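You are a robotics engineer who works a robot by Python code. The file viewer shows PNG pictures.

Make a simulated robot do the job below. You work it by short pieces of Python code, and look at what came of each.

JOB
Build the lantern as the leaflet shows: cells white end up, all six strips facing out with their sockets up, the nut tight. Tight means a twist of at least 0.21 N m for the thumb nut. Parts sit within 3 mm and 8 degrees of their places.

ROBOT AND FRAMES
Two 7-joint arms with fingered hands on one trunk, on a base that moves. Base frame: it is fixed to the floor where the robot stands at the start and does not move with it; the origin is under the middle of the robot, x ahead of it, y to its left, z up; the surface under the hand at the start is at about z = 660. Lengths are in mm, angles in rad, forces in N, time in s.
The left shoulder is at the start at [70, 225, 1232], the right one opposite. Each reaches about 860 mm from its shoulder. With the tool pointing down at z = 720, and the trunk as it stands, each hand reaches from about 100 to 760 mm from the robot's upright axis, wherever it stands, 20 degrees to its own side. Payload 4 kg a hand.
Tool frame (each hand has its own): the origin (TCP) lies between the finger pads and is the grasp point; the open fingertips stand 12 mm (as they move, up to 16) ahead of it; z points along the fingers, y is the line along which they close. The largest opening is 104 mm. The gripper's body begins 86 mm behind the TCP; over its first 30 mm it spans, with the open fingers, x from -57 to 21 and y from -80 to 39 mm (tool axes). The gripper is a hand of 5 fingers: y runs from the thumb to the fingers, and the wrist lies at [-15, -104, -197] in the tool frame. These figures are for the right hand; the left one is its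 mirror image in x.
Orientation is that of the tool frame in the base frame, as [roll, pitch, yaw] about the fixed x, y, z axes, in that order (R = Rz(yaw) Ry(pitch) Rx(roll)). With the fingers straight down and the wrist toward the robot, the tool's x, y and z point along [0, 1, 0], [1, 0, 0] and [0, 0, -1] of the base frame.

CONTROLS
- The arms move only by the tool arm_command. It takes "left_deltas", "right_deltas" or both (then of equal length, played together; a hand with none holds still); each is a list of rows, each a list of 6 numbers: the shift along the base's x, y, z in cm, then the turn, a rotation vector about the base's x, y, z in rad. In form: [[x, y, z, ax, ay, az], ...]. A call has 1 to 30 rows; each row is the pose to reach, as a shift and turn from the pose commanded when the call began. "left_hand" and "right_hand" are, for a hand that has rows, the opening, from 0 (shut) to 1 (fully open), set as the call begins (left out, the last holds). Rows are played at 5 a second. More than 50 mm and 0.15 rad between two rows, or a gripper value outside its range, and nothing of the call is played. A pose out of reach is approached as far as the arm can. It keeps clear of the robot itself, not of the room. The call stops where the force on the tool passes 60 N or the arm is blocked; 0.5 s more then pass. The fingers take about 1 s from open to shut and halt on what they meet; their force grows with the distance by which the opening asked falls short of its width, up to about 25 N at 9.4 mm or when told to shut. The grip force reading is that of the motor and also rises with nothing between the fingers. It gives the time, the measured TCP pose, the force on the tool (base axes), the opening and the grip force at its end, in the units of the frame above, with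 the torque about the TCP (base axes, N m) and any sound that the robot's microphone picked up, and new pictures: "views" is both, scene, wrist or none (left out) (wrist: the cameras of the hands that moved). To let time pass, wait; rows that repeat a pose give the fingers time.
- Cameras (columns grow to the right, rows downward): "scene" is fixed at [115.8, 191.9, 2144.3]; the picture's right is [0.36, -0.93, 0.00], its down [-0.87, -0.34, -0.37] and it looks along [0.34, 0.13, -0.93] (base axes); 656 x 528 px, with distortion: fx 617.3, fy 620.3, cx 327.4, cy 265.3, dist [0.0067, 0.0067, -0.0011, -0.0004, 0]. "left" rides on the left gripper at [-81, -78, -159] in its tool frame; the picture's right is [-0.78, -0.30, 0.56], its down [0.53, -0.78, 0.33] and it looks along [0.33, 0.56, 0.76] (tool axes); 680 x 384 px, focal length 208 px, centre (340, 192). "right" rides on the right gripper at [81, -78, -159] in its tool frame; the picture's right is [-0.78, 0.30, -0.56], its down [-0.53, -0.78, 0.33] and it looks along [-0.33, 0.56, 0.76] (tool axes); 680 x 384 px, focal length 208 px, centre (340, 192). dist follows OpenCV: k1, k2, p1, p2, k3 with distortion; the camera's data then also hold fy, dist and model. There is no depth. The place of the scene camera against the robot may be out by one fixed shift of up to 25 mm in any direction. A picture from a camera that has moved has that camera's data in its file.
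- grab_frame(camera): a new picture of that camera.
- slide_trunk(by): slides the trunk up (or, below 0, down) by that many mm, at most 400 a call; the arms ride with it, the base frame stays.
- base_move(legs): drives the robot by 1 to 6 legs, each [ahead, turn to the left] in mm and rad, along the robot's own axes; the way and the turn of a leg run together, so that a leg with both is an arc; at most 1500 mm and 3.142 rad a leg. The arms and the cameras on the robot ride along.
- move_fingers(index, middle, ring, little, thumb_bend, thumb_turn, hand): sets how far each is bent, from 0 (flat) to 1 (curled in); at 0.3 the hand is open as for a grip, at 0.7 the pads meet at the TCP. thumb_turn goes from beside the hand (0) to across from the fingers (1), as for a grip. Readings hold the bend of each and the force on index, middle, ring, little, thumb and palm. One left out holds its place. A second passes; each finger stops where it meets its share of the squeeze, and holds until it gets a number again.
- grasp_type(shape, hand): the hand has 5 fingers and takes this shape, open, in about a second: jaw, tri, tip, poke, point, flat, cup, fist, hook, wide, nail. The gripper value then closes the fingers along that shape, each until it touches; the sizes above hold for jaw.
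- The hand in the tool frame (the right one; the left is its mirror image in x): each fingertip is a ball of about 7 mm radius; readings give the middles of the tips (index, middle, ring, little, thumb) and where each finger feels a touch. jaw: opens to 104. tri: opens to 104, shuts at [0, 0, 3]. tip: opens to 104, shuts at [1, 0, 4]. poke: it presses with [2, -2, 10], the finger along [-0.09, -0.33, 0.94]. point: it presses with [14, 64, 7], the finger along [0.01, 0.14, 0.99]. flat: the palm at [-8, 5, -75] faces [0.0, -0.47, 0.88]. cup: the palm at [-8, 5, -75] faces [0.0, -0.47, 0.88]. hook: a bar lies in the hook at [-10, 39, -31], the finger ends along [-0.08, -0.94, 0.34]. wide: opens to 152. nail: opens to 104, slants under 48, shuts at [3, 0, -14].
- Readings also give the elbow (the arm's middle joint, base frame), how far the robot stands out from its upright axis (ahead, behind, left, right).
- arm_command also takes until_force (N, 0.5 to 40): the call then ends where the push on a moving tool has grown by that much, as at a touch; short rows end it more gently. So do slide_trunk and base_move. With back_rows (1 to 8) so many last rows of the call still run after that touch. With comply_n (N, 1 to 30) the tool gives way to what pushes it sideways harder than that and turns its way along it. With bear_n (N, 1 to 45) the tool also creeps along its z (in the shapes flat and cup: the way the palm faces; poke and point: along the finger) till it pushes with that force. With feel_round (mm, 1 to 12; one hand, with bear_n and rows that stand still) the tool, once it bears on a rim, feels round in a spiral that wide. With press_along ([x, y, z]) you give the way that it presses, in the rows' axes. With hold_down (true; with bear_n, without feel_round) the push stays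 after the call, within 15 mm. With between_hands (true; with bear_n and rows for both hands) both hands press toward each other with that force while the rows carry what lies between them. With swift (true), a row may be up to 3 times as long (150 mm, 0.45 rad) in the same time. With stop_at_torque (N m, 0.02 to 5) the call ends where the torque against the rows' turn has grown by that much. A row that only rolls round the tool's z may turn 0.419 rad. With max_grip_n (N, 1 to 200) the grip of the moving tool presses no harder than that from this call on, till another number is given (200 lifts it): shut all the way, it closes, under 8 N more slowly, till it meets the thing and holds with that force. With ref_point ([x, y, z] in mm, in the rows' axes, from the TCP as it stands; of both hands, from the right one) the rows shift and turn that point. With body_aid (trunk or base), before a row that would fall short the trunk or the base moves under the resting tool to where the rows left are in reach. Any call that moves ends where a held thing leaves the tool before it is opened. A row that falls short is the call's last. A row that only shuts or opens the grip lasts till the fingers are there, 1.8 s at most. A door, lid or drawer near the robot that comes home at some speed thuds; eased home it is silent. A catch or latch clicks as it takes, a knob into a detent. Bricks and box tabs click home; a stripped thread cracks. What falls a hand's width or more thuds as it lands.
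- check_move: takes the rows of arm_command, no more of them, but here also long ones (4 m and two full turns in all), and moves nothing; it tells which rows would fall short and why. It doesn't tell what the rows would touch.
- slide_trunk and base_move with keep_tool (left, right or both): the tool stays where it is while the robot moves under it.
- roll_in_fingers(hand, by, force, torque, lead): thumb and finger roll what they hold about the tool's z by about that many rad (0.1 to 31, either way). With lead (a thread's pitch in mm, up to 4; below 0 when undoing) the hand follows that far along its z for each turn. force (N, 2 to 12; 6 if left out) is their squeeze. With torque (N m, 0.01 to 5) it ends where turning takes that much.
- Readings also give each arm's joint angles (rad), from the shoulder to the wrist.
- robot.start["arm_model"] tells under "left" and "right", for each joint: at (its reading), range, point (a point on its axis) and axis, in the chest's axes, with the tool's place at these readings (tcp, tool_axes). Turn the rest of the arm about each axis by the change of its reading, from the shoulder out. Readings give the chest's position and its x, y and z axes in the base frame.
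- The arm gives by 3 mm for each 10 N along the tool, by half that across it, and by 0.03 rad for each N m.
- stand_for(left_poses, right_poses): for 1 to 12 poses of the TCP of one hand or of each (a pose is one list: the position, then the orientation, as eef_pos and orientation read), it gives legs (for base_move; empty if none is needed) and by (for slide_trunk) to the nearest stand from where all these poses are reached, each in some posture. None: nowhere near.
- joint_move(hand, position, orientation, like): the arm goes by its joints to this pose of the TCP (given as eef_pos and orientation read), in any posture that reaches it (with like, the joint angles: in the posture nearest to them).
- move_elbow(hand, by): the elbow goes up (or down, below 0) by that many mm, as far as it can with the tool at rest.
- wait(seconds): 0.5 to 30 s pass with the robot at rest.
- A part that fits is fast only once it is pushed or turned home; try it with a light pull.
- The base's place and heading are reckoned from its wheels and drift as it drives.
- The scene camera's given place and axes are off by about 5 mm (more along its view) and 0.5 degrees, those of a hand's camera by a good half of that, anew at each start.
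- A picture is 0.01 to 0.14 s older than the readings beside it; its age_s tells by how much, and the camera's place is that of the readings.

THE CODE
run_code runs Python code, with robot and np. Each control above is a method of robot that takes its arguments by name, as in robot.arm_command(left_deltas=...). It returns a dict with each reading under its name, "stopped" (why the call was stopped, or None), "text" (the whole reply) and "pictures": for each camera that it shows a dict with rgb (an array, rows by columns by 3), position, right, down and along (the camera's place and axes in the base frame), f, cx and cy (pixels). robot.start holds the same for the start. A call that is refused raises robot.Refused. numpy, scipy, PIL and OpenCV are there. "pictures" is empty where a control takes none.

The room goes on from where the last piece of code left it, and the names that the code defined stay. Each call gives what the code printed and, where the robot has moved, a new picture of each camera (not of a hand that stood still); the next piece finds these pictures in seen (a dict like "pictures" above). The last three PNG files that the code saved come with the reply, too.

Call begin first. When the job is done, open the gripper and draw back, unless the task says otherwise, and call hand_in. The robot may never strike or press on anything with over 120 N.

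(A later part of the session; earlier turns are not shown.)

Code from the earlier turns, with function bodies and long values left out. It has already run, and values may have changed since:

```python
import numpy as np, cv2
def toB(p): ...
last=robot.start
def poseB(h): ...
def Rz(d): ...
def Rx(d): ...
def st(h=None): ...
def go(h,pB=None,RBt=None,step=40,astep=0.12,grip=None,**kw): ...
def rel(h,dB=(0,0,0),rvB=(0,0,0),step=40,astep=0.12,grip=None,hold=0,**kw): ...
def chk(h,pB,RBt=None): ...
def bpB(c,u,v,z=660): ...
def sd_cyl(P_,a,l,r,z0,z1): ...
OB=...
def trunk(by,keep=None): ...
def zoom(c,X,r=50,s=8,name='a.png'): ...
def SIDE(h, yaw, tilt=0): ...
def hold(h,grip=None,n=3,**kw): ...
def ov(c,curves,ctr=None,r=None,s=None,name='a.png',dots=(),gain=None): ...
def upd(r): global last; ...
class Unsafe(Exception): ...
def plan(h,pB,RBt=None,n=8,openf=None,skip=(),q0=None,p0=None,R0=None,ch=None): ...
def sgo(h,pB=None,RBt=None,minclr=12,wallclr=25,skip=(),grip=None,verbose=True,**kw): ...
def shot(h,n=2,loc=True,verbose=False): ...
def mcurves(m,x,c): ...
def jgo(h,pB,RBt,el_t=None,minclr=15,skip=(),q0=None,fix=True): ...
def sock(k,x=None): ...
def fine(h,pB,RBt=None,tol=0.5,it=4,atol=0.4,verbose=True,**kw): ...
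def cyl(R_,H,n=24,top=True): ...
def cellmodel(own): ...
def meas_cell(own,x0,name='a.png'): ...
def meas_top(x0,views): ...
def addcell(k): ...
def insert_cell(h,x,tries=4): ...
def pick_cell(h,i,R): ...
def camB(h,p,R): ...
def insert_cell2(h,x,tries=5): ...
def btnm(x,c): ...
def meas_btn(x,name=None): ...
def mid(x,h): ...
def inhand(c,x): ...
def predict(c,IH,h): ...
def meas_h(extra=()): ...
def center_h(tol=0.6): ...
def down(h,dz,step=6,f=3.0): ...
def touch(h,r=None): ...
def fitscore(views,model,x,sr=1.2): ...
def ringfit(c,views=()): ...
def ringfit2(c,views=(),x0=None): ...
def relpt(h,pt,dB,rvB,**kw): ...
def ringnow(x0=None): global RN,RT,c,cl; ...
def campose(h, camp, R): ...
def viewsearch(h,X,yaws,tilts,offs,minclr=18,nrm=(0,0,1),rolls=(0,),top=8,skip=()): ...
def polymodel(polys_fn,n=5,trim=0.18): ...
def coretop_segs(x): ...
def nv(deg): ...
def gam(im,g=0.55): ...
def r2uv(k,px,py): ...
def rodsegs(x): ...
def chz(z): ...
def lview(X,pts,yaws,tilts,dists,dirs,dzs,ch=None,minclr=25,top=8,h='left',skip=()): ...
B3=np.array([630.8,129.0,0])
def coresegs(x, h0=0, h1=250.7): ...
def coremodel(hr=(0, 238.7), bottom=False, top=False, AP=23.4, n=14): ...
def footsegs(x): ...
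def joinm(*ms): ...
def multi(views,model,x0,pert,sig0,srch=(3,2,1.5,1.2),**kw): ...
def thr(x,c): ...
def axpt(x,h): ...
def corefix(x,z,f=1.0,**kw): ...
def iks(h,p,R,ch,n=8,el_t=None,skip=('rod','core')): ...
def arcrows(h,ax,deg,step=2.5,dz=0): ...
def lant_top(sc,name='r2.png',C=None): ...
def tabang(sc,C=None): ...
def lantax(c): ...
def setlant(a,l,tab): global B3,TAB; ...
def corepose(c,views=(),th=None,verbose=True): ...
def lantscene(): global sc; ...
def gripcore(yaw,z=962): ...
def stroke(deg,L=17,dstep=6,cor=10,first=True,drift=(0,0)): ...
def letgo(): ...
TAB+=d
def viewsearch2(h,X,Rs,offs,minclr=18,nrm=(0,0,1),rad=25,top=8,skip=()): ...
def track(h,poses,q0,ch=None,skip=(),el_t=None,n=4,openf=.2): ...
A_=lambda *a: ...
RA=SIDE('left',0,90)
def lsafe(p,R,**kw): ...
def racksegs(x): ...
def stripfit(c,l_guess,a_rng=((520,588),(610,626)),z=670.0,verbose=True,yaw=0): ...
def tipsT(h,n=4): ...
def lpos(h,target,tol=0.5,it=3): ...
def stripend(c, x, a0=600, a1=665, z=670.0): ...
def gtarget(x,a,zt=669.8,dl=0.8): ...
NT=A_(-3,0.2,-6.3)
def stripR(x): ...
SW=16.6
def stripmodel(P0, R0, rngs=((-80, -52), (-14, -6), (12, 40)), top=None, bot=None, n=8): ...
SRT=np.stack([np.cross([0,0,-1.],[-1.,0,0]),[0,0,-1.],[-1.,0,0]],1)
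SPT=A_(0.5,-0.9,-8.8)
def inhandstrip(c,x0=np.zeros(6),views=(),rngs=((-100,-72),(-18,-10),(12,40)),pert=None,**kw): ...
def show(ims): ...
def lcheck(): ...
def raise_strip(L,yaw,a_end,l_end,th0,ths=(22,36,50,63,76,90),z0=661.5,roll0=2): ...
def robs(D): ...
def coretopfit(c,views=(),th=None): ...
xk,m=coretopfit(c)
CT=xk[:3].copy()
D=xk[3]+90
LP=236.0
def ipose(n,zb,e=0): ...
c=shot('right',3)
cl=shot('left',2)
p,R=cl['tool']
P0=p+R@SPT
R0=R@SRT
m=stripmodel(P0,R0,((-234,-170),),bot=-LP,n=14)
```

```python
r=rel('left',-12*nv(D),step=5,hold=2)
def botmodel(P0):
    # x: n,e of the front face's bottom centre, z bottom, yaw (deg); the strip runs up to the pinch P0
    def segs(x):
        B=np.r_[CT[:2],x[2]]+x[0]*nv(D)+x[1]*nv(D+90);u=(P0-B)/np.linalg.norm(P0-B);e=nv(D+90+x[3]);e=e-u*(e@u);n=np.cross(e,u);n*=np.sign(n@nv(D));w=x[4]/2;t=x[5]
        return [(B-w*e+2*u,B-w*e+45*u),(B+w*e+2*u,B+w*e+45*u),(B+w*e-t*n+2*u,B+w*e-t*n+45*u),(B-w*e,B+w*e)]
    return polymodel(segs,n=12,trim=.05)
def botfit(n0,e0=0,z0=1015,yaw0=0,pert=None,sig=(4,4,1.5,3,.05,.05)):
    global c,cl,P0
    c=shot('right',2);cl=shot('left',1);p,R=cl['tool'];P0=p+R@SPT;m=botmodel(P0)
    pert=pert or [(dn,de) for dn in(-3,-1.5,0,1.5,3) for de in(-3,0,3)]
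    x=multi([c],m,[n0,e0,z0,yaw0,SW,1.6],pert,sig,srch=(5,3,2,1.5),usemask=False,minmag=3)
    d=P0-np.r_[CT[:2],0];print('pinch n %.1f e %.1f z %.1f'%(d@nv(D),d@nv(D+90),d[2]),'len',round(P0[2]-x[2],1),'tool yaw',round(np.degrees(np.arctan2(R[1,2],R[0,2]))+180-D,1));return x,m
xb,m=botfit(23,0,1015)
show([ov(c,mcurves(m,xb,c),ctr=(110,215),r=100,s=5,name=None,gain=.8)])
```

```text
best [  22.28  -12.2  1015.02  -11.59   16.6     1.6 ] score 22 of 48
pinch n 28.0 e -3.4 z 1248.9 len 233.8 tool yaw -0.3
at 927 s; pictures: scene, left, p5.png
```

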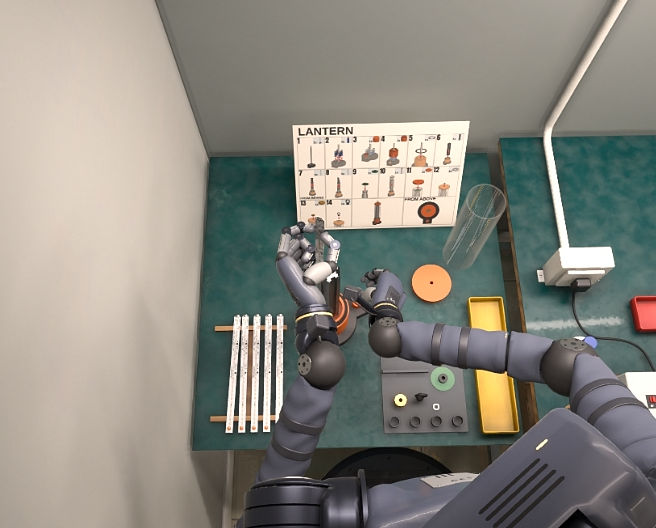

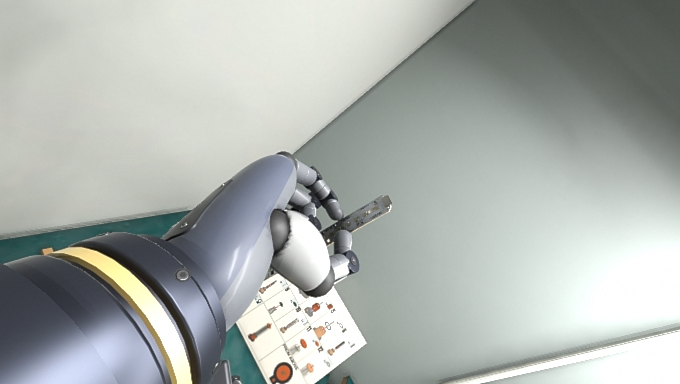

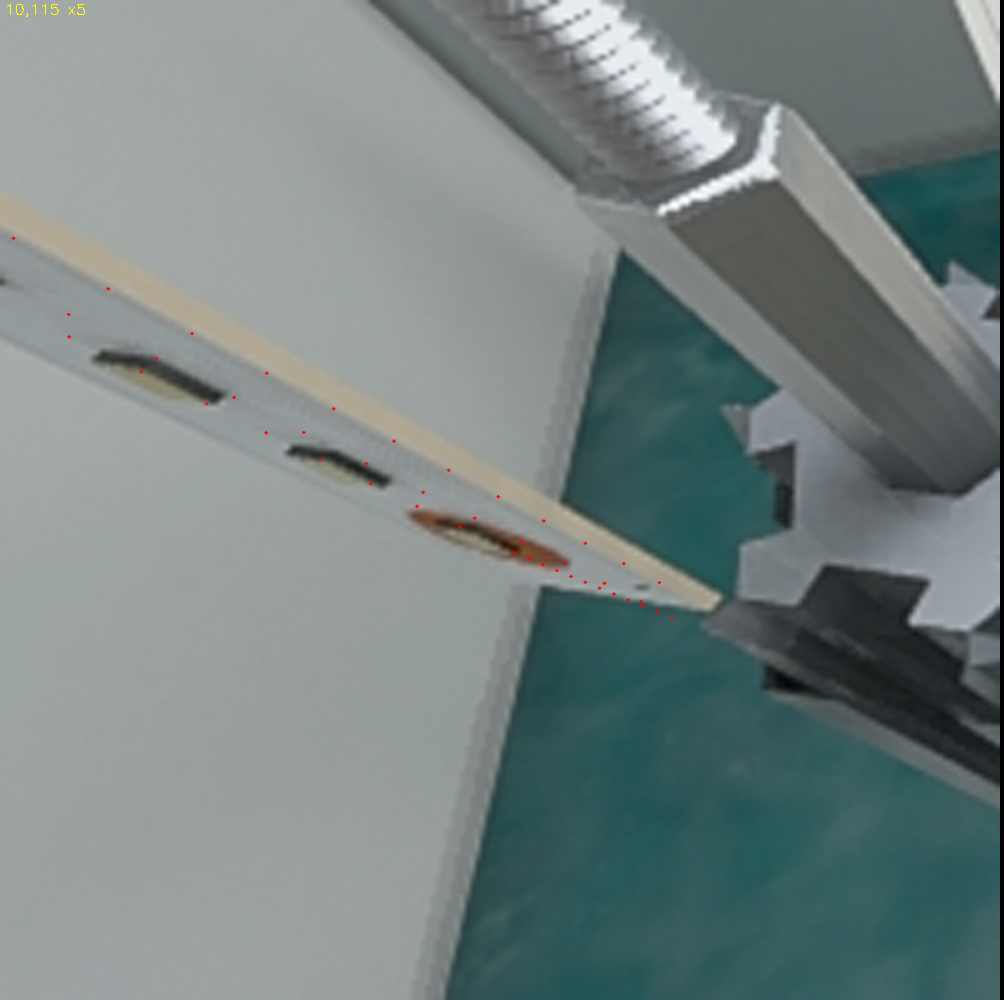

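```python
def ne(X):d=np.array(X)-np.r_[CT[:2],0];return np.round([d@nv(D),d@nv(D+90),d[2]],1)
for z in(1010,1013,1015,1018,1021,1025):
    A=bpB(c,10+713/5,115+611/5,z);B=bpB(c,10+513/5,115+581/5,z);print(z,ne(A),ne(B),round(np.linalg.norm(A-B),1))
print(ne(toB(c['position'])))
```

```text
1010 [  21.5   -6.5 1010. ] [  21.5  -23.9 1010. ] 17.4
1013 [  22.4   -3.7 1013. ] [  22.3  -20.5 1013. ] 16.8
1015 [  22.9   -1.9 1015. ] [  22.9  -18.2 1015. ] 16.3
1018 [  23.8    0.9 1018. ] [  23.7  -14.9 1018. ] 15.7
1021 [  24.6    3.6 1021. ] [  24.6  -11.5 1021. ] 15.1
1025 [  25.7    7.3 1025. ] [  25.7   -7.  1025. ] 14.3
[  44.9   70.6 1093.7]
at 927 s; pictures: none, as the robot has not moved
```

```python
LP=232.7
def botfit(n0,e0=0,yaw0=0,pert=None,sig=(4,4,.3,1.0,.05,.05),dz=0):
    global c,cl,P0
    c=shot('right',2);cl=shot('left',1);p,R=cl['tool'];P0=p+R@SPT;m=botmodel(P0)
    pert=pert or [(dn,de) for dn in(-2,-1,0,1,2) for de in(-4,-2,0,2,4)]
    x=multi([c],m,[n0,e0,P0[2]-LP+dz,yaw0,16.2,1.6],pert,sig,srch=(4,2.5,1.5),usemask=False,minmag=3)
    print('pinch',ne(P0),'tool yaw',round((np.degrees(np.arctan2(R[1,2],R[0,2]))+180-D+180)%360-180,1));return x,m
xb,m=botfit(23.2,-8.6)
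def aim(xb,n,e,z,fix_e=True,fix_n=False):
    pn=ne(P0);rv=np.zeros(3)
    # turn about the pinch so that the strip is plumb
    de=(pn[1]-xb[1]) if fix_e else 0;dn=(pn[0]-xb[0]) if fix_n else 0
    rv=np.cross([0,0,-1.],de*nv(D+90)+dn*nv(D))/LP
    d=(n-xb[0]-dn)*nv(D)+(e-xb[1]-de)*nv(D+90)+[0,0,z-xb[2]]
    return relpt('left',P0,d,rv,step=4,astep=0.015,hold=2)
r=aim(xb,21,0,1010)
xb,m=botfit(21,0)
show([ov(c,mcurves(m,xb,c),ctr=(130,215),r=100,s=5,name=None,gain=.8)])
```

```text
best [  23.22   -8.46 1016.06   -0.82   16.19    1.24] score 35 of 48
pinch [  28.    -3.4 1248.8] tool yaw -0.3
best [  21.74    1.16 1010.64   -1.07   16.19    1.27] score 35 of 48
pinch [  25.4    0.9 1243.4] tool yaw -0.4
at 928 s; pictures: scene, left, p6.png
```

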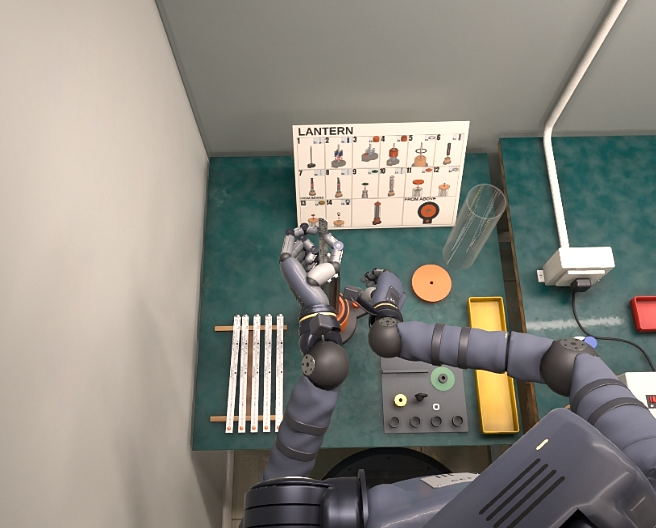

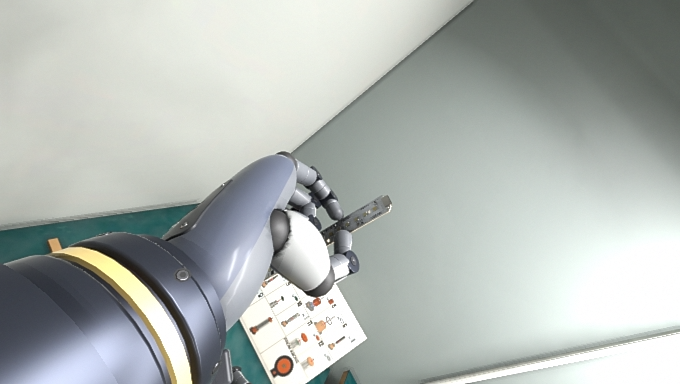

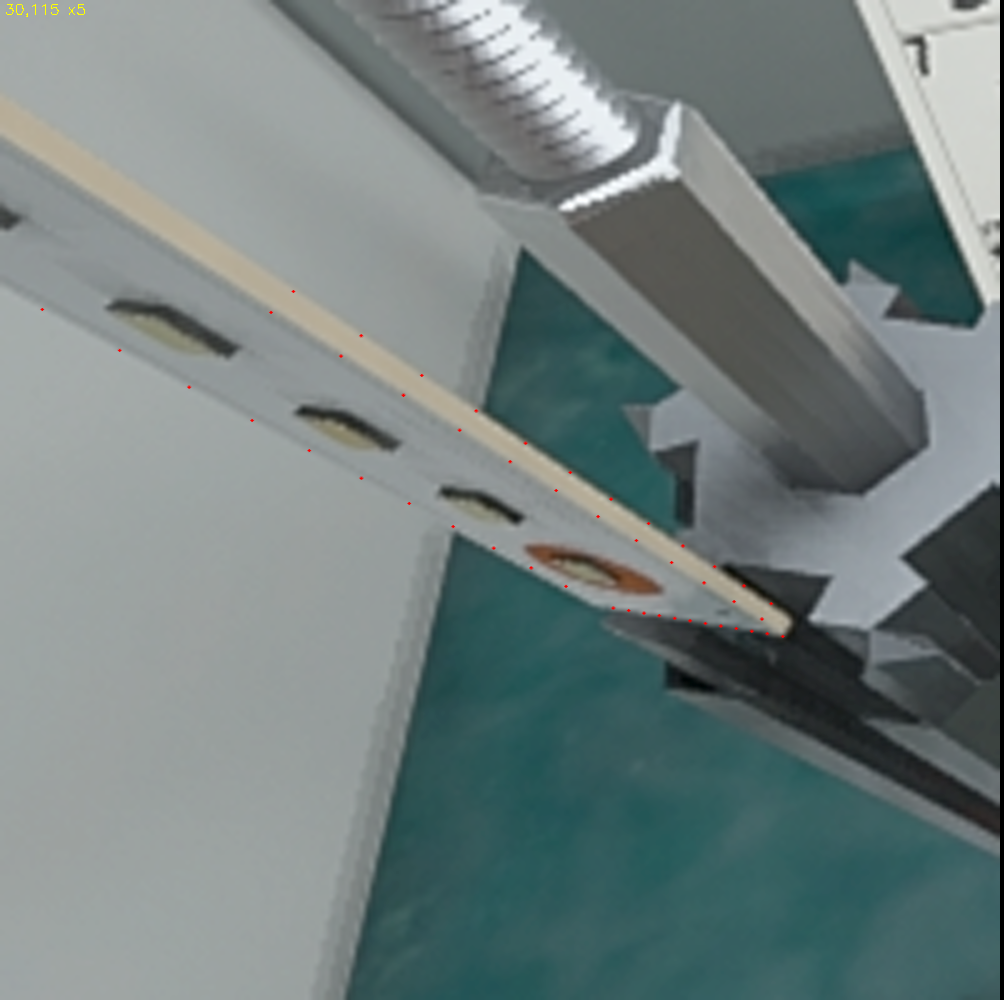

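```python
r=rel('left',-0.9*nv(D)-1.0*nv(D+90)+[0,0,-2],hold=2)
xb,m=botfit(21,0,pert=[(dn,de) for dn in(-1,0,1) for de in(-2,0,2)])
if 20.1<xb[0]<21.9 and abs(xb[1])<2:
    r=rel('left',[0,0,-10],step=1.5,until_force=1.5);print(r['stopped']);touch('left')
    xb,m=botfit(21,0,pert=[(dn,de) for dn in(-1,0,1) for de in(-2,0,2)])
show([ov(c,mcurves(m,xb,c),ctr=(150,225),r=70,s=7,name=None,gain=.7)])
```

```text
best [  21.07    0.3  1009.35   -1.26   16.19    1.25] score 36 of 48
pinch [  24.7    0.3 1242.1] tool yaw -0.3
None
['left_touch: [[1.1, 7.2, -7.2], -, -, -, [2.0, -8.5, -7.7]]'] gap 9.5 ff [7.7, 0.1, 0.0, 0.0, 7.8, 0.0] tips [-3.7, 12.5, -12.7] [-1.9, -15.3, -15.1]
best [ 20.84   0.56 998.76  -0.61  16.2    1.29] score 37 of 48
pinch [  25.1    0.7 1231.5] tool yaw -0.3
at 930 s; pictures: scene, left, p0.png
```

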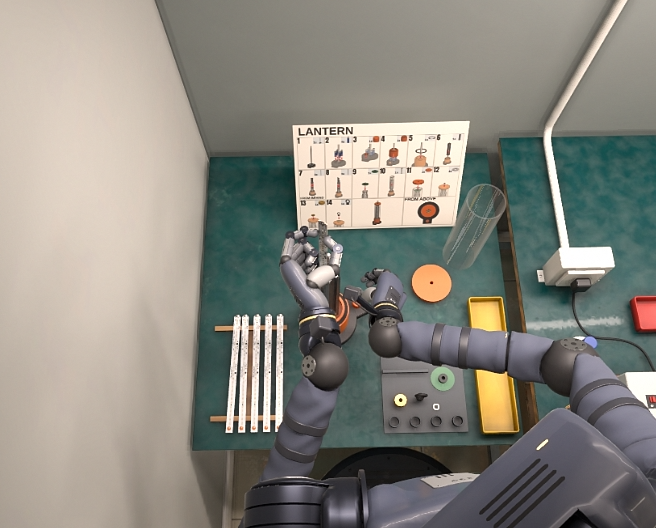

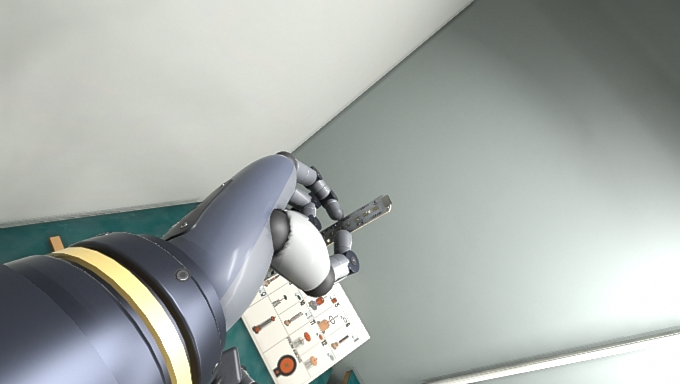

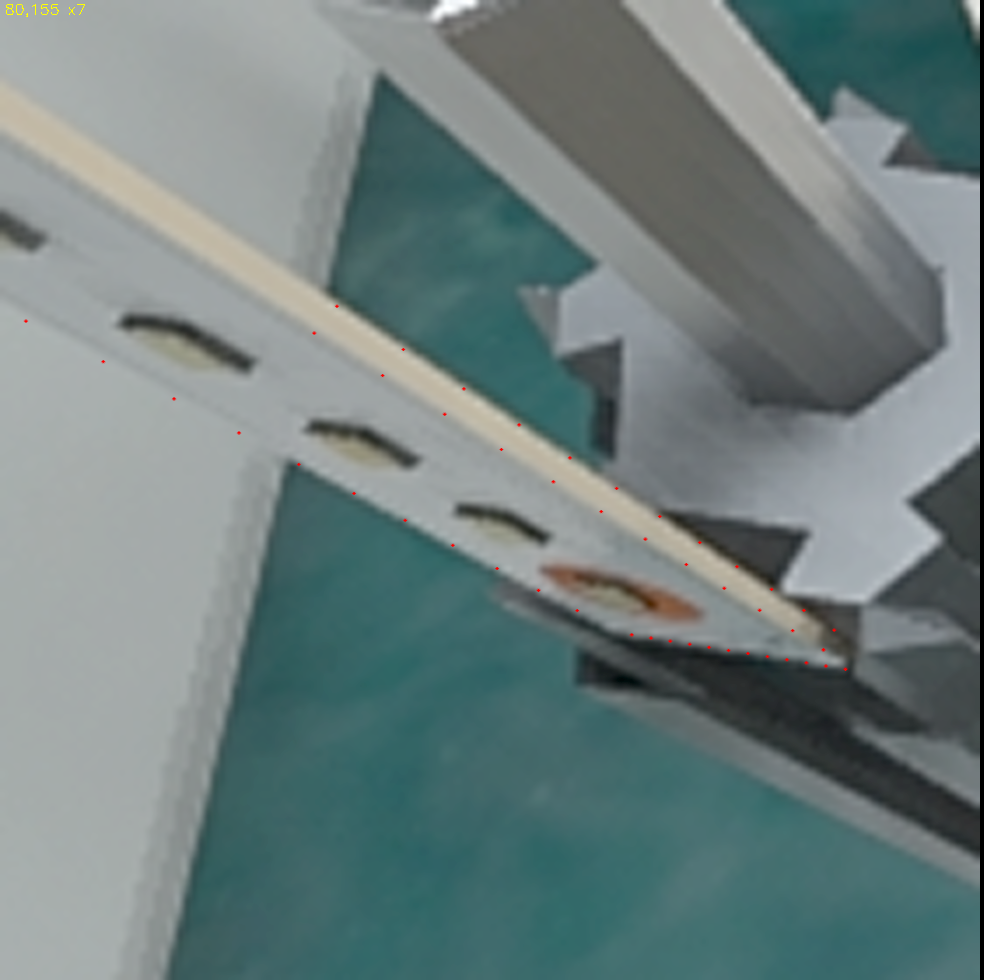

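```python
r=rel('left',-4.3*nv(D)-0.5*nv(D+90),step=2,hold=1)
r=rel('left',[0,0,-30],step=2.5,until_force=1.8);print(r['stopped']);touch('left');st('left')
c=shot('right',2);cl=shot('left',1);p,R=cl['tool'];P0=p+R@SPT;print(ne(P0),P0[2]-LP)
show([gam(zoom(c,(170,235),70,7,None),.6)])
```

```text
None
['left_touch: [[1.5, 7.2, -7.6], -, -, -, [2.7, -8.5, -7.0]]'] gap 9.2 ff [9.8, 0.0, 0.0, 0.1, 9.6, 0.0] tips [-3.0, 11.8, -11.7] [-2.2, -14.2, -15.0]
left B [ 607.73  143.22 1200.7 ] z [0.877, -0.481, -0.005] y [0.481, 0.876, -0.02] F [-1.04 -0.43  0.7 ] T [0.04, 0.03, 0.01] gap 9.2 gf 9.0 ff [9.8, 0.0, 0.0, 0.1, 9.6, 0.0] elb [ 114.42  262.39 1085.6 ] q [-0.18, 0.23, -0.3, 2.23, -0.81, -0.69, 2.46]
[  20.7    0.  1200.8] 968.1452395266774
at 934 s; pictures: scene, left, p1.png
```

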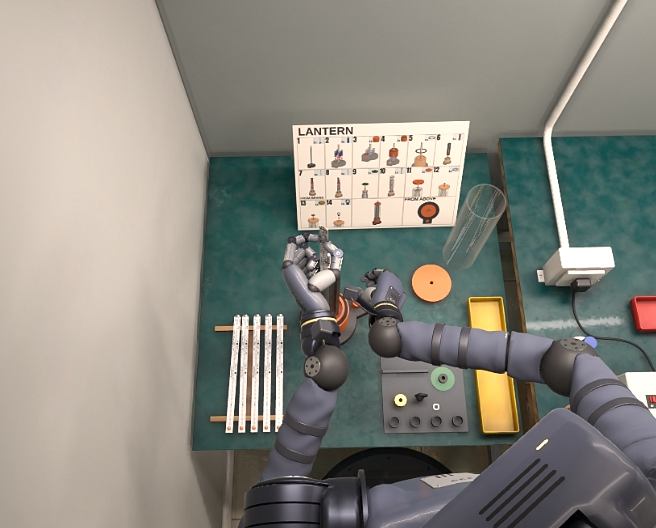

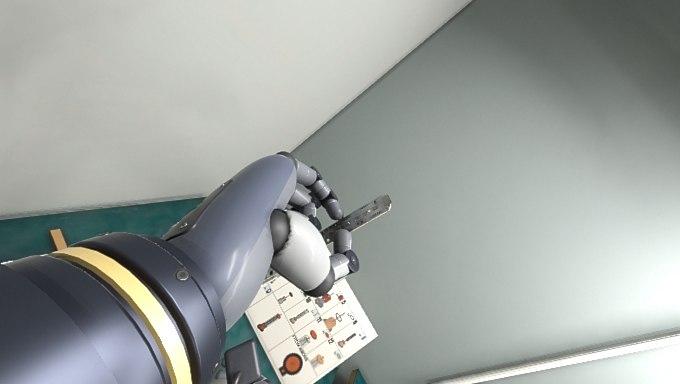

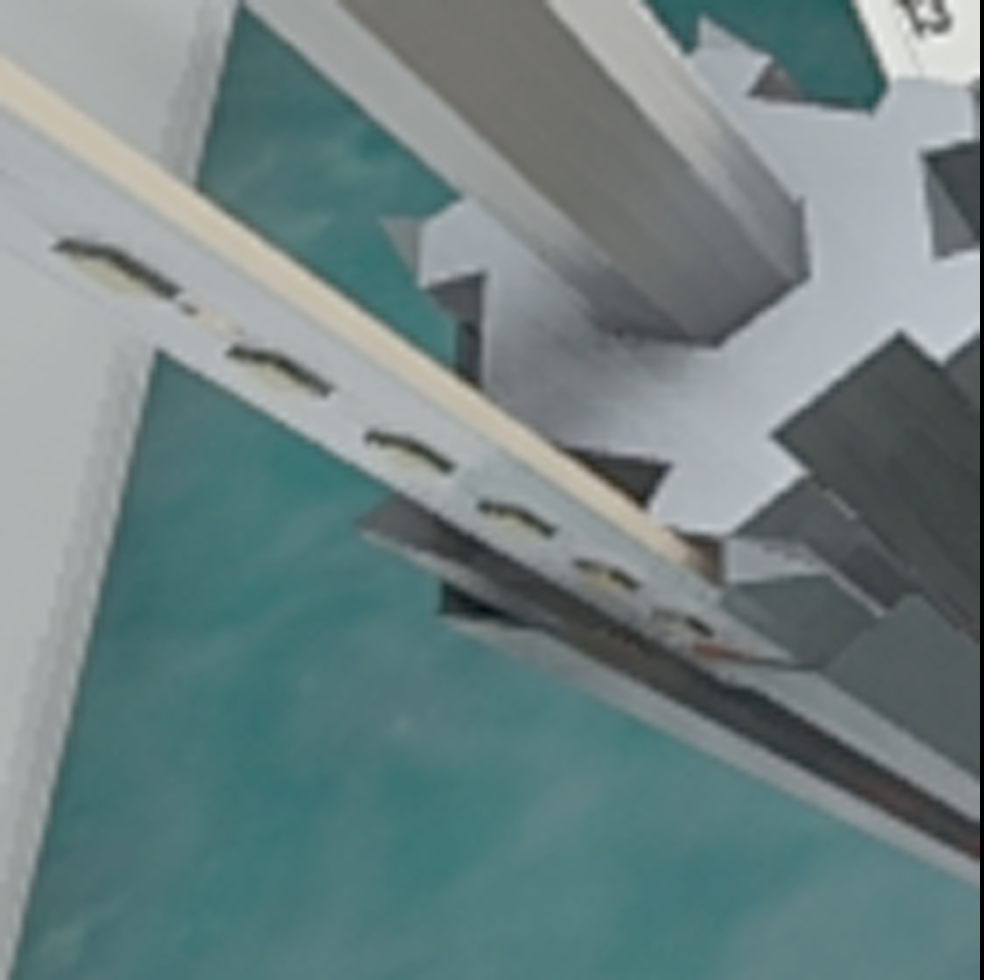

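```python
p,R=poseB('right')
sgo('right',p+[-15,-75,70],R,minclr=12)
r=upd(robot.slide_trunk(by=-120,until_force=2.5));print(r['stopped']);touch('left');st('left')
cl=shot('left',1);p,R=cl['tool'];P0=p+R@SPT;print(ne(P0),cl['nloc'])
c=shot('right',2)
show([gam(zoom(c,P0-[0,0,40],90,5,None),.7)])
```

```text
right [602.3 -11.8 984.8] elb [ 384. -345. 1189.] [(105, 'core', 34), (126, 'rod', 34)]
None
['left_touch: [[0.4, 7.3, -7.5], -, -, -, [2.1, -9.0, -6.8]]'] gap 8.8 ff [8.0, 0.0, 0.1, 0.0, 8.3, 0.0] tips [-4.4, 10.7, -12.7] [-2.2, -15.2, -13.5]
left B [ 606.82  142.84 1082.9 ] z [0.877, -0.481, -0.004] y [0.481, 0.876, -0.022] F [ 0.29 -0.88  0.8 ] T [-0.0, 0.02, -0.01] gap 8.8 gf 8.9 ff [8.0, 0.0, 0.1, 0.0, 8.3, 0.0] elb [115.58 261.27 964.2 ] q [-0.18, 0.24, -0.3, 2.23, -0.81, -0.69, 2.46]
[  21.1    0.3 1082.1] 41
Traceback (most recent call last):
  File "code222", line 6, in <module>
    show([gam(zoom(c,P0-[0,0,40],90,5,None),.7)])
              ~~~~^^^^^^^^^^^^^^^^^^^^^^^^^
  File "code25", line 12, in zoom
    im=cv2.resize(pad[y0+400:y0+400+2*r,x0+400:x0+400+2*r],None,fx=s,fy=s,interpolation=cv2.INTER_CUBIC)
cv2.error: OpenCV(4.12.0) /io/opencv/modules/imgproc/src/resize.cpp:4208: error: (-215:Assertion failed) !ssize.empty() in function 'resize'
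at 943 s; pictures: scene, right, left
```

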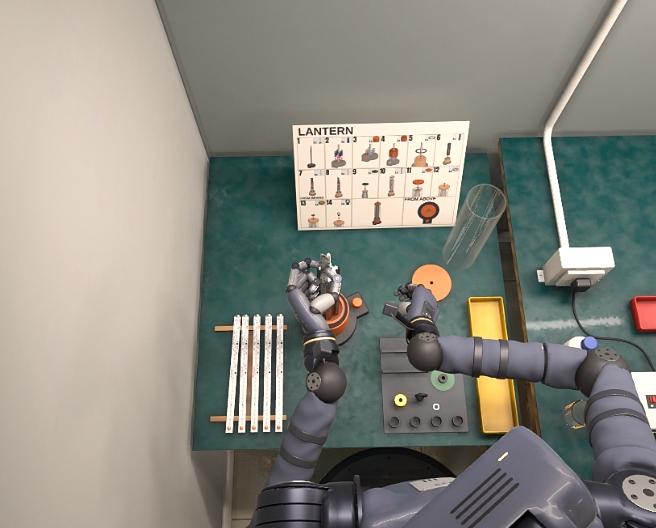

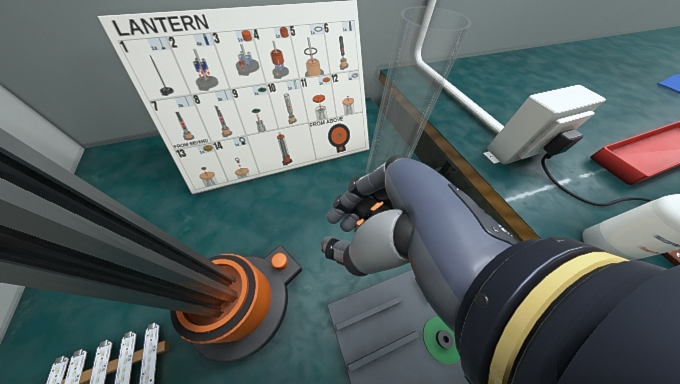

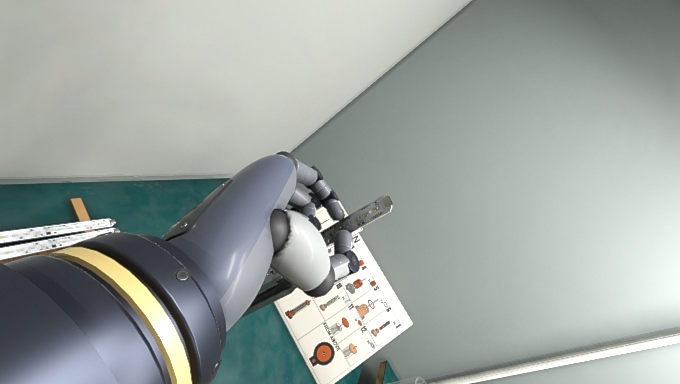

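```python
r=upd(robot.slide_trunk(by=-67,until_force=2.5));print(r['stopped']);touch('left');st('left')
cl=shot('left',2);p,R=cl['tool'];P0=p+R@SPT;print(ne(P0),cl['nloc'],P0[2]-LP)
show([gam(zoom(cl,(340,230),80,6,None),.7)])
```

```text
None
['left_touch: [[0.7, 7.1, -6.9], -, -, -, [1.0, -8.7, -6.7]]'] gap 8.5 ff [8.5, 0.0, 0.0, 0.0, 8.5, 0.1] tips [-3.2, 11.8, -13.0] [-2.2, -15.2, -13.5]
left B [ 606.92  141.5  1014.9 ] z [0.877, -0.481, -0.004] y [0.481, 0.876, -0.021] F [ 0.01  1.08 -0.4 ] T [0.02, -0.01, -0.02] gap 8.5 gf 8.4 ff [8.5, 0.0, 0.0, 0.0, 8.5, 0.1] elb [114.81 263.32 893.4 ] q [-0.18, 0.24, -0.3, 2.23, -0.8, -0.69, 2.46]
[  21.1    0.4 1014.1] 41 781.3626686887335
at 948 s; pictures: scene, right, left, p2.png
```

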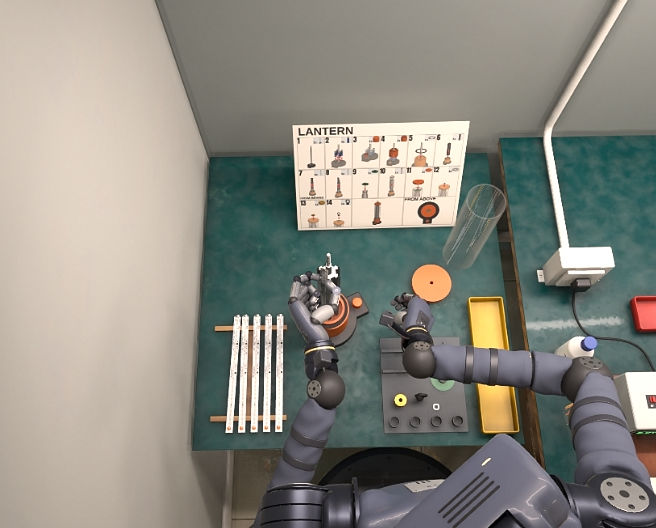

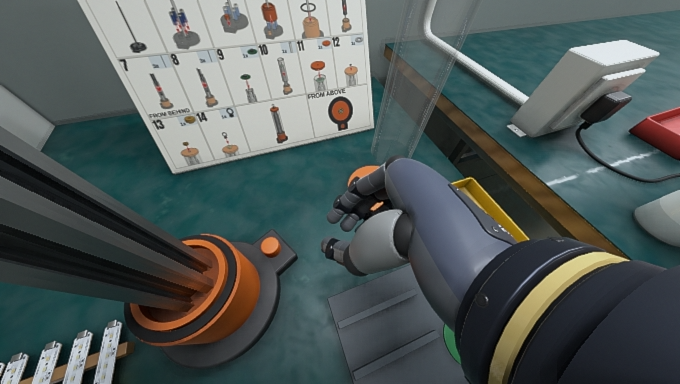

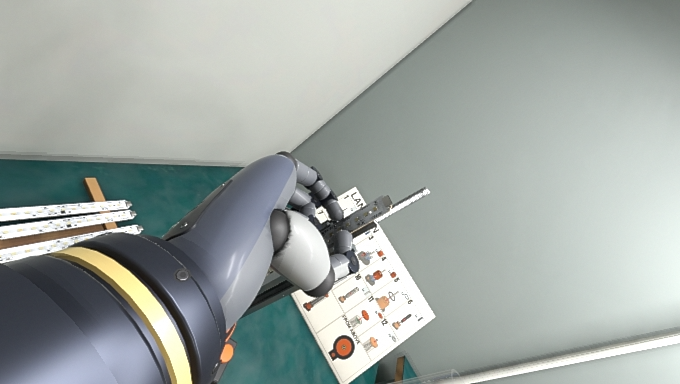

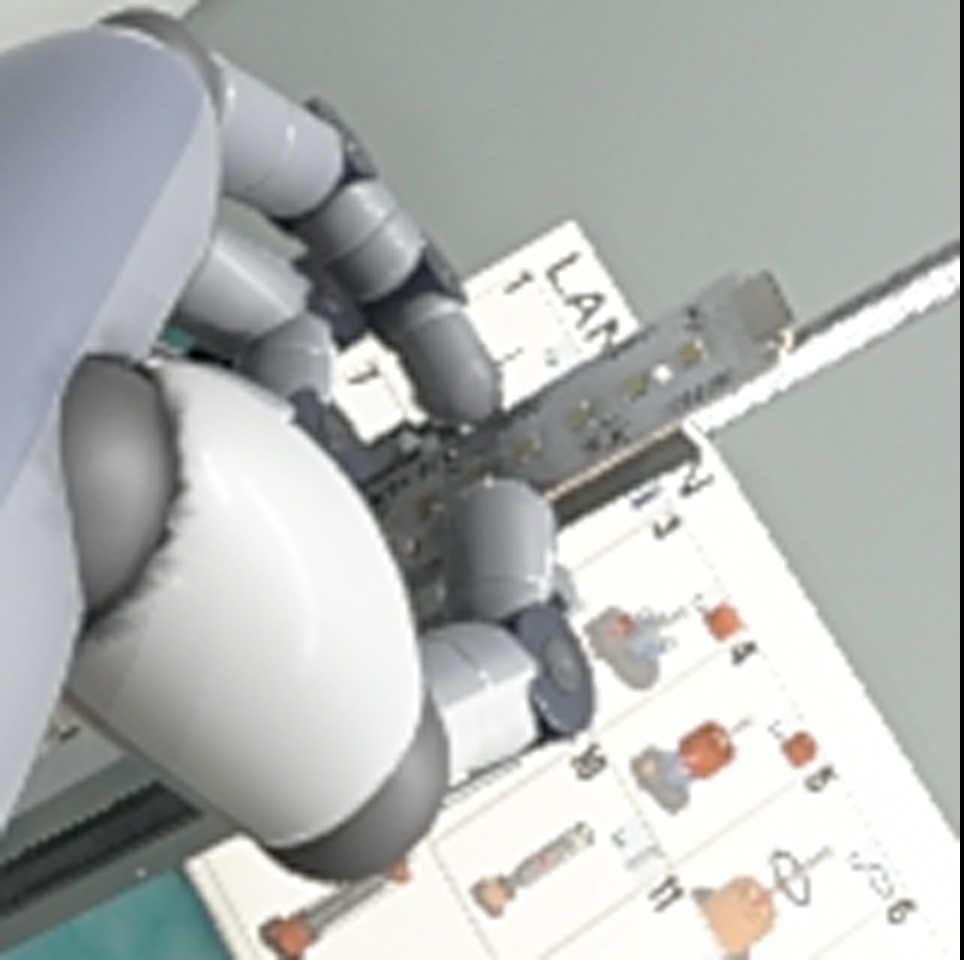

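```python
def sounds(r):
    for l_ in r['text'].split('\n'):
        if any(w in l_ for w in('sound','heard','thud','click','micro')):print(l_)
r=rel('left',[0,0,-4],step=1.5,until_force=1.5);print(r['stopped'])
r=hold('left',0.22,n=5);sounds(r);touch('left')
r=rel('left',45*nv(D),step=10,hold=1);sounds(r)
cl=shot('left',2)
top=np.r_[CT[:2],753.8+285]+20.5*nv(D)
show([ov(cl,[np.array([top-8*nv(D+90)-[0,0,30],top-8*nv(D+90),top+8*nv(D+90),top+8*nv(D+90)-[0,0,30]])],r=45,s=10,name=None,gain=.7)])
```

```text
>> stopped in row 2 (left hand): the force on the tool changed by as much as was asked; the commanded pose now lies on the row's line, as far along as the tool got
stopped in row 2 (left hand): the force on the tool changed by as much as was asked; the commanded pose now lies on the row's line, as far along as the tool got
[] gap 23.1 ff [0.0, 0.1, 0.0, 0.0, 0.0, 0.1] tips [-1.8, 19.2, -14.2] [-2.3, -20.1, -15.7]
at 953 s; pictures: scene, left, p3.png
```

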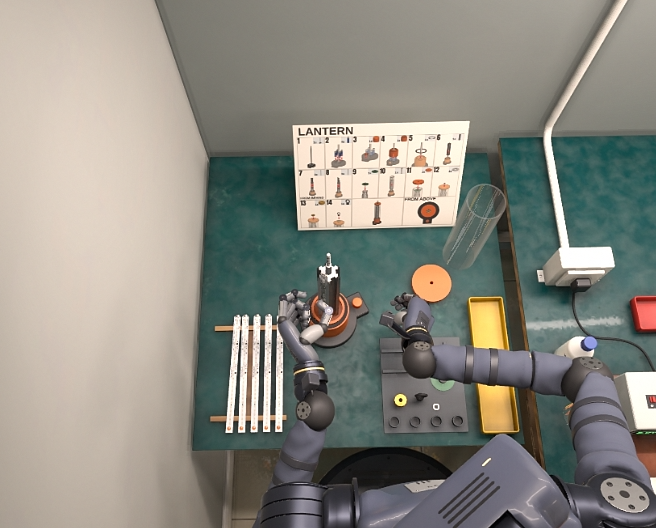

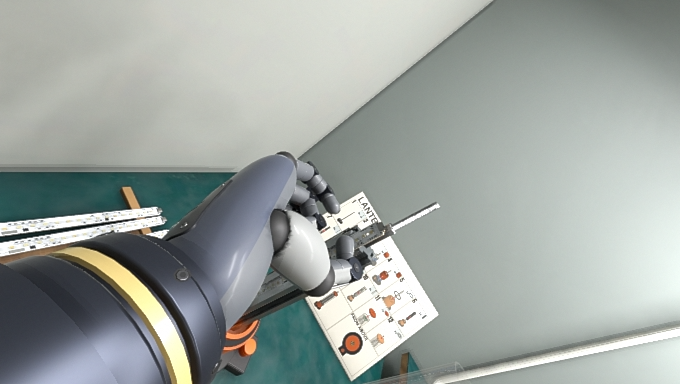

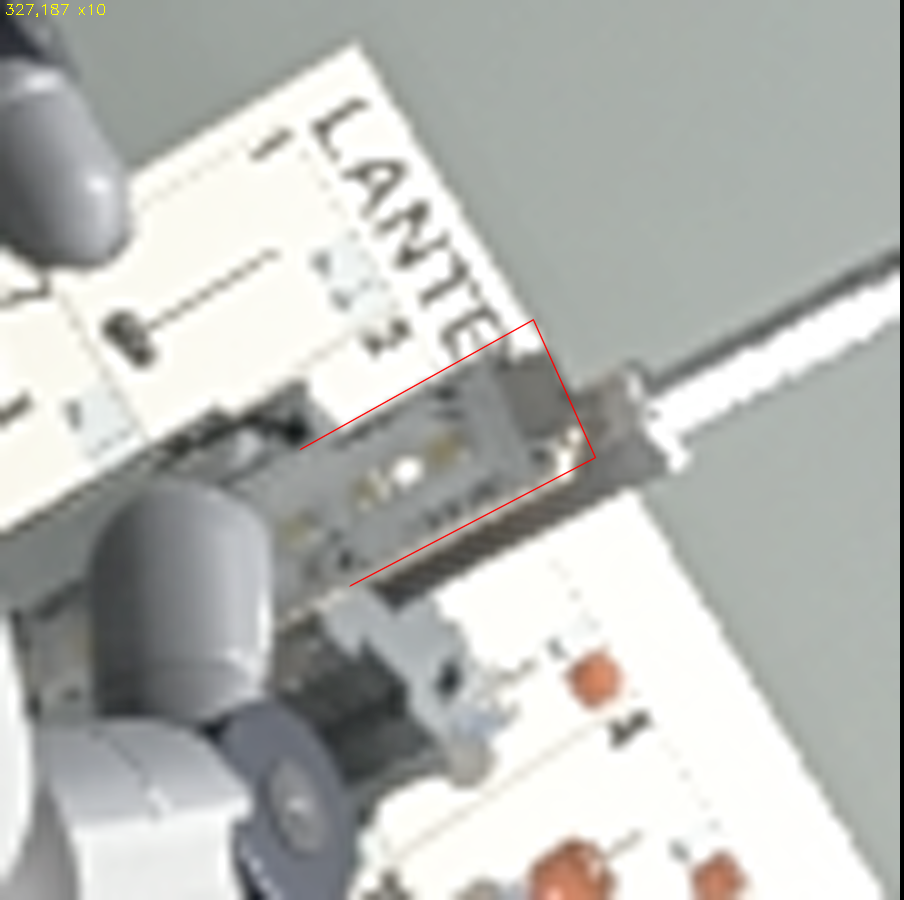

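```python
OB['core']=lambda P_:sd_cyl(P_,B3[0],B3[1],27,754,1039)
_setl=setlant
def setlant(a,l,tab):
    _setl(a,l,tab);OB['core']=lambda P_:sd_cyl(P_,a,l,27,754,1039)
qRack=np.array([0.0,0.25,0.05,1.85,-0.35,-1.3,1.6])
jgo('left',A_(570,340,850),SIDE('left',-5,45),q0=qRack)
def gripcore(yaw,z=960,f=20):
    R=SIDE('right',yaw,0);G=B3+[0,0,z]-3.5*R[:,2]
    sgo('right',G-70*SIDE('right',yaw+12,0)[:,2],SIDE('right',yaw+4,0),minclr=8,grip=0.68)
    r=go('right',G-40*R[:,2],R,step=20,astep=0.1,until_force=4)
    if r['stopped']:raise Unsafe('stop')
    c=shot('right',1);r=rel('right',G-c['tool'][0],step=8,until_force=3,hold=1)
    if r['stopped']:raise Unsafe('stop')
    c=fine('right',G,None,tol=0.8,it=1)
    r=hold('right',0.0,n=6,max_grip_n=f);touch('right');st('right')
gripcore(D-90)
```

```text
left [570.1 340.6 849.4] elb [113. 260. 899.] plan [112. 250. 895.] [(20, 'core', 34, 0.1), (40, 'rod', 34, 0.1)]
right [594.5  67.6 959.3] elb [ 272. -343.  918.] [(42, 'core', 34), (63, 'rod', 34)]
 fine [-0.15  1.89  1.25] [0. 0. 0.] 52
 fine [-0.33 -1.48  0.64] [0. 0. 0.] 55
['right_touch: [[4.8, 24.2, 6.8], [-12.0, 24.0, 10.9], [-26.5, 24.8, -4.0], [-43.5, 23.3, -11.9], [-0.5, -19.7, 0.9]]'] gap 31.9 ff [9.3, 7.5, 1.8, 0.4, 16.5, 0.1] tips [5.0, 21.8, 4.2] [-0.5, -21.3, 1.6]
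right B [616.46 136.05 959.7 ] z [0.481, 0.877, 0.004] y [0.877, -0.481, 0.005] F [2.71 0.29 0.  ] T [-0.08, -0.09, -0.1] gap 31.9 gf 19.7 ff [9.3, 7.5, 1.8, 0.4, 16.5, 0.1] elb [ 270.54 -252.12  909.  ] q [0.33, 0.02, -1.02, 1.59, -1.04, -0.64, 2.85]
at 964 s; pictures: scene, right, left
```

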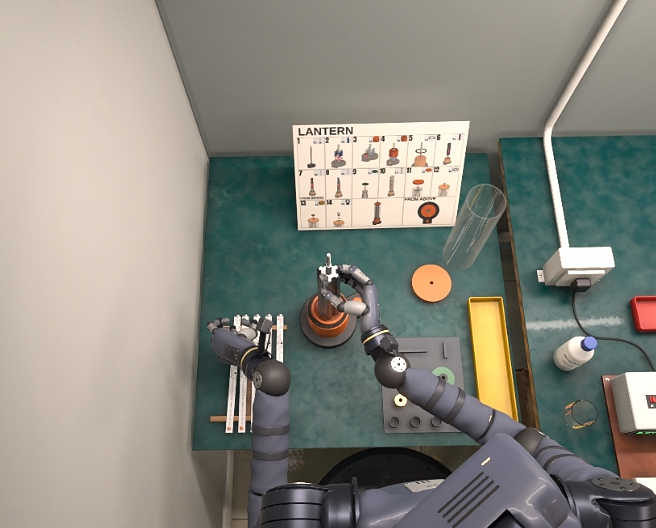

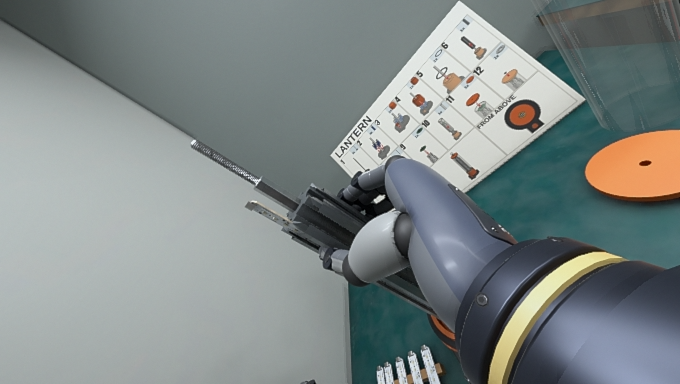

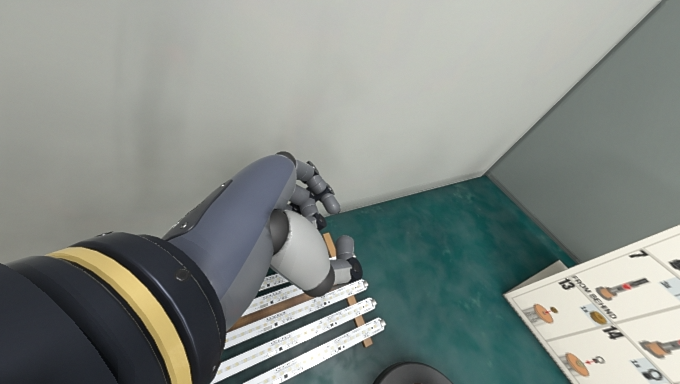

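```python
import inspect
st('right');print(TAB,B3)
d=stroke(63);print(d);print(lantscene())
```

```text
right B [616.46 136.05 959.7 ] z [0.481, 0.877, 0.004] y [0.877, -0.481, 0.005] F [2.71 0.29 0.  ] T [-0.08, -0.09, -0.1] gap 31.9 gf 19.7 ff [9.3, 7.5, 1.8, 0.4, 16.5, 0.1] elb [ 270.54 -252.12  909.  ] q [0.33, 0.02, -1.02, 1.59, -1.04, -0.64, 2.85]
294.9 [617.13 136.14   0.  ]
4 [-0.3  1.  -3.5] T [-0.05 -0.03 -0.4 ] gap 31.3 ax [617.3 139.6 959.7]
10 [-1.2 -2.1 -7.8] T [-0.1  -0.06 -0.42] gap 30.0 ax [617.9 137.9 960.4]
16 [  1.3  -0.3 -12.2] T [-0.05 -0.09 -0.56] gap 29.1 ax [617.5 137.7 961.3]
22 [ -1.1  -0.7 -14.8] T [ 0.03 -0.07 -0.53] gap 28.7 ax [616.2 136.9 963.4]
28 [  1.1   0.2 -14.5] T [ 0.05 -0.09 -0.56] gap 28.9 ax [617.5 135.2 965.1]
34 [  0.2  -0.1 -15.2] T [ 0.03 -0.09 -0.69] gap 28.9 ax [617.  135.3 965.5]
40 [ -0.3   0.4 -14. ] T [-0.06 -0.03 -0.73] gap 29.1 ax [616.2 133.5 966.2]
46 [  1.2   0.6 -14.2] T [-0.02 -0.09 -0.56] gap 28.9 ax [615.9 134.5 968.2]
52 [  1.1  -0.9 -14.4] T [-0.03 -0.09 -0.61] gap 29.4 ax [614.6 132.3 968.5]
58 [  0.3   0.6 -13.4] T [ 0.01 -0.08 -0.65] gap 29.4 ax [615.1 132.6 969.2]
63 [  0.7   0.3 -15. ] T [ 0.05 -0.02 -0.6 ] gap 30.0 ax [615.4 129.5 969.3]
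63
(array([615.78, 132.57]), None)
at 977 s; pictures: scene, right
```

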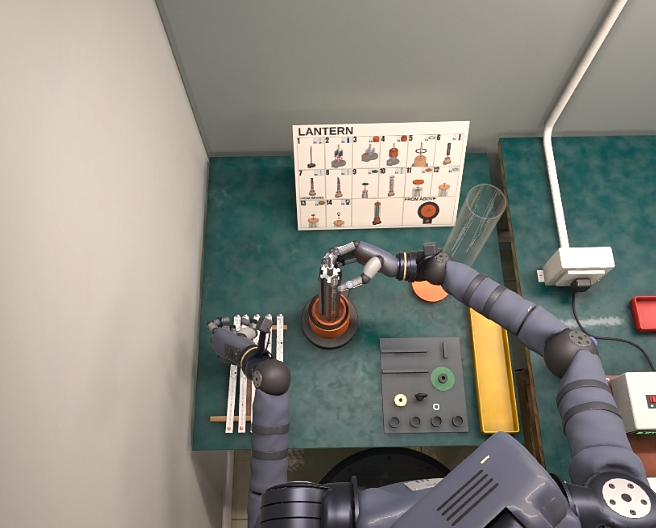

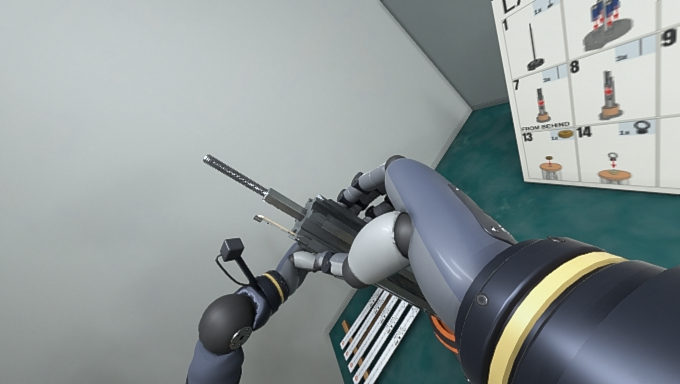

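```python
TAB+=d
letgo()
p,R=poseB('right');r=rel('right',-65*R[:,2],step=15,until_force=4);st('right');print(TAB,B3)
```

```text
ease [ 1.6  0.8 -9.8] [0.13, -0.04, -0.31]
 ease [ 1.5  1.2 -0.5] [0.24, -0.12, -0.18]
[615.74 132.99] None
right B [651.3   72.05 969.8 ] z [-0.513, 0.858, -0.001] y [0.858, 0.513, 0.004] F [0.24 0.33 0.7 ] T [-0.01, 0.02, 0.0] gap 71.5 gf 0.2 ff [0.0, 0.0, 0.0, 0.0, 0.0, 0.0] elb [ 427.33 -328.85 1048.  ] q [1.01, 0.26, -1.38, 0.96, -0.18, 0.8, 2.74]
357.9 [614.74 131.99   0.  ]
at 983 s; pictures: scene, right
```

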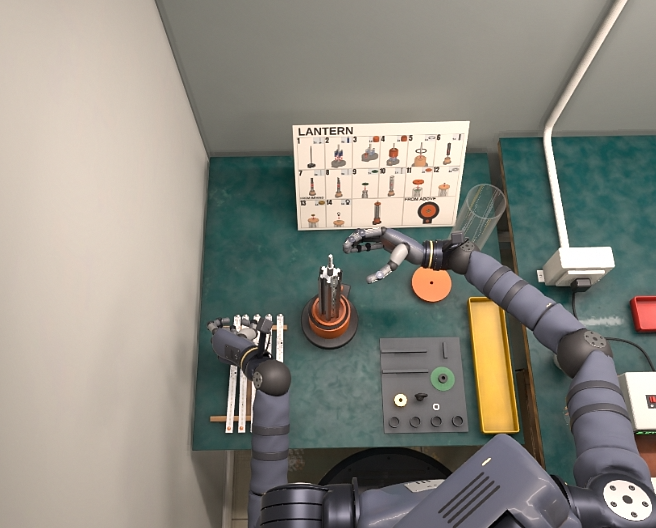

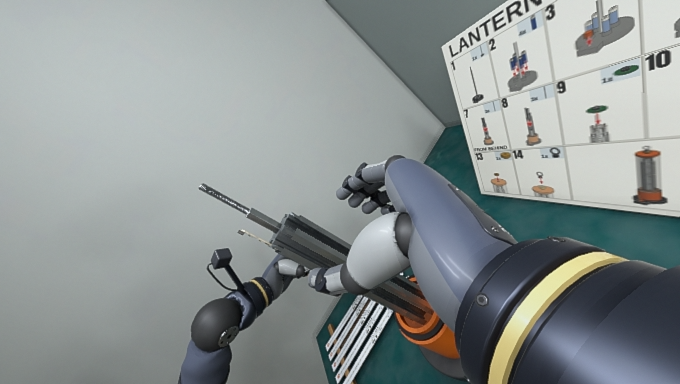

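```python
print(OB.keys(), NT, SPT, RA, qRack, LP)
st('left');print(last['chest position'] if 'chest position' in last else [k for k in last.keys()])
```

```text
dict_keys(['table', 'wall', 'back', 'leaf', 'bench2', 'bottle', 'jbox', 'psu', 'tray', 'tube', 'strips', 'cap', 'rod', 'base', 'btn', 'lant', 'core']) [-3.   0.2 -6.3] [ 0.5 -0.9 -8.8] [[-1.  0.  0.]
 [ 0.  1.  0.]
 [-0.  0. -1.]] [ 0.    0.25  0.05  1.85 -0.35 -1.3   1.6 ] 232.7
left B [569.89 340.85 849.9 ] z [0.708, -0.063, -0.703] y [0.089, 0.996, 0.001] F [ 0.07 -0.35  0.7 ] T [-0.03, 0.0, 0.04] gap 23.2 gf 0.1 ff [0.0, 0.0, 0.0, 0.1, 0.1, 0.0] elb [111.13 259.64 895.5 ] q [-0.2, 0.21, 0.07, 2.09, -0.45, -1.18, 1.84]
[88.4, 0.5, 1218.2]
at 983 s; pictures: none, as the robot has not moved
```

```python
trunk(-30,'both')
yaw=-2.5;RP=Rz(yaw)@Rx(2)@RA
G=A_(601.2,364,672)-RP@NT;print(G)
print(plan('left',G+[0,0,60],RP,skip=('strips','table'),openf=0.22))
chk('left',G+[0,0,60],RP)
```

```text
trunk None 1190.3
[598.2  364.15 665.7 ]
(array([ 0.31,  0.23, -0.07,  1.43, -0.44, -1.69,  1.47]), np.float64(0.00011461304102741059), array([269.3 , 263.56, 889.99]), [(47, 'wall', 2, 1.0), (56, 'core', 65, 1.0), (76, 'rod', 65, 1.0), (115, 'lant', 44, 1.0), (140, 'base', 34, 1.0)])
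every row is in reach
at 984 s; pictures: scene
```

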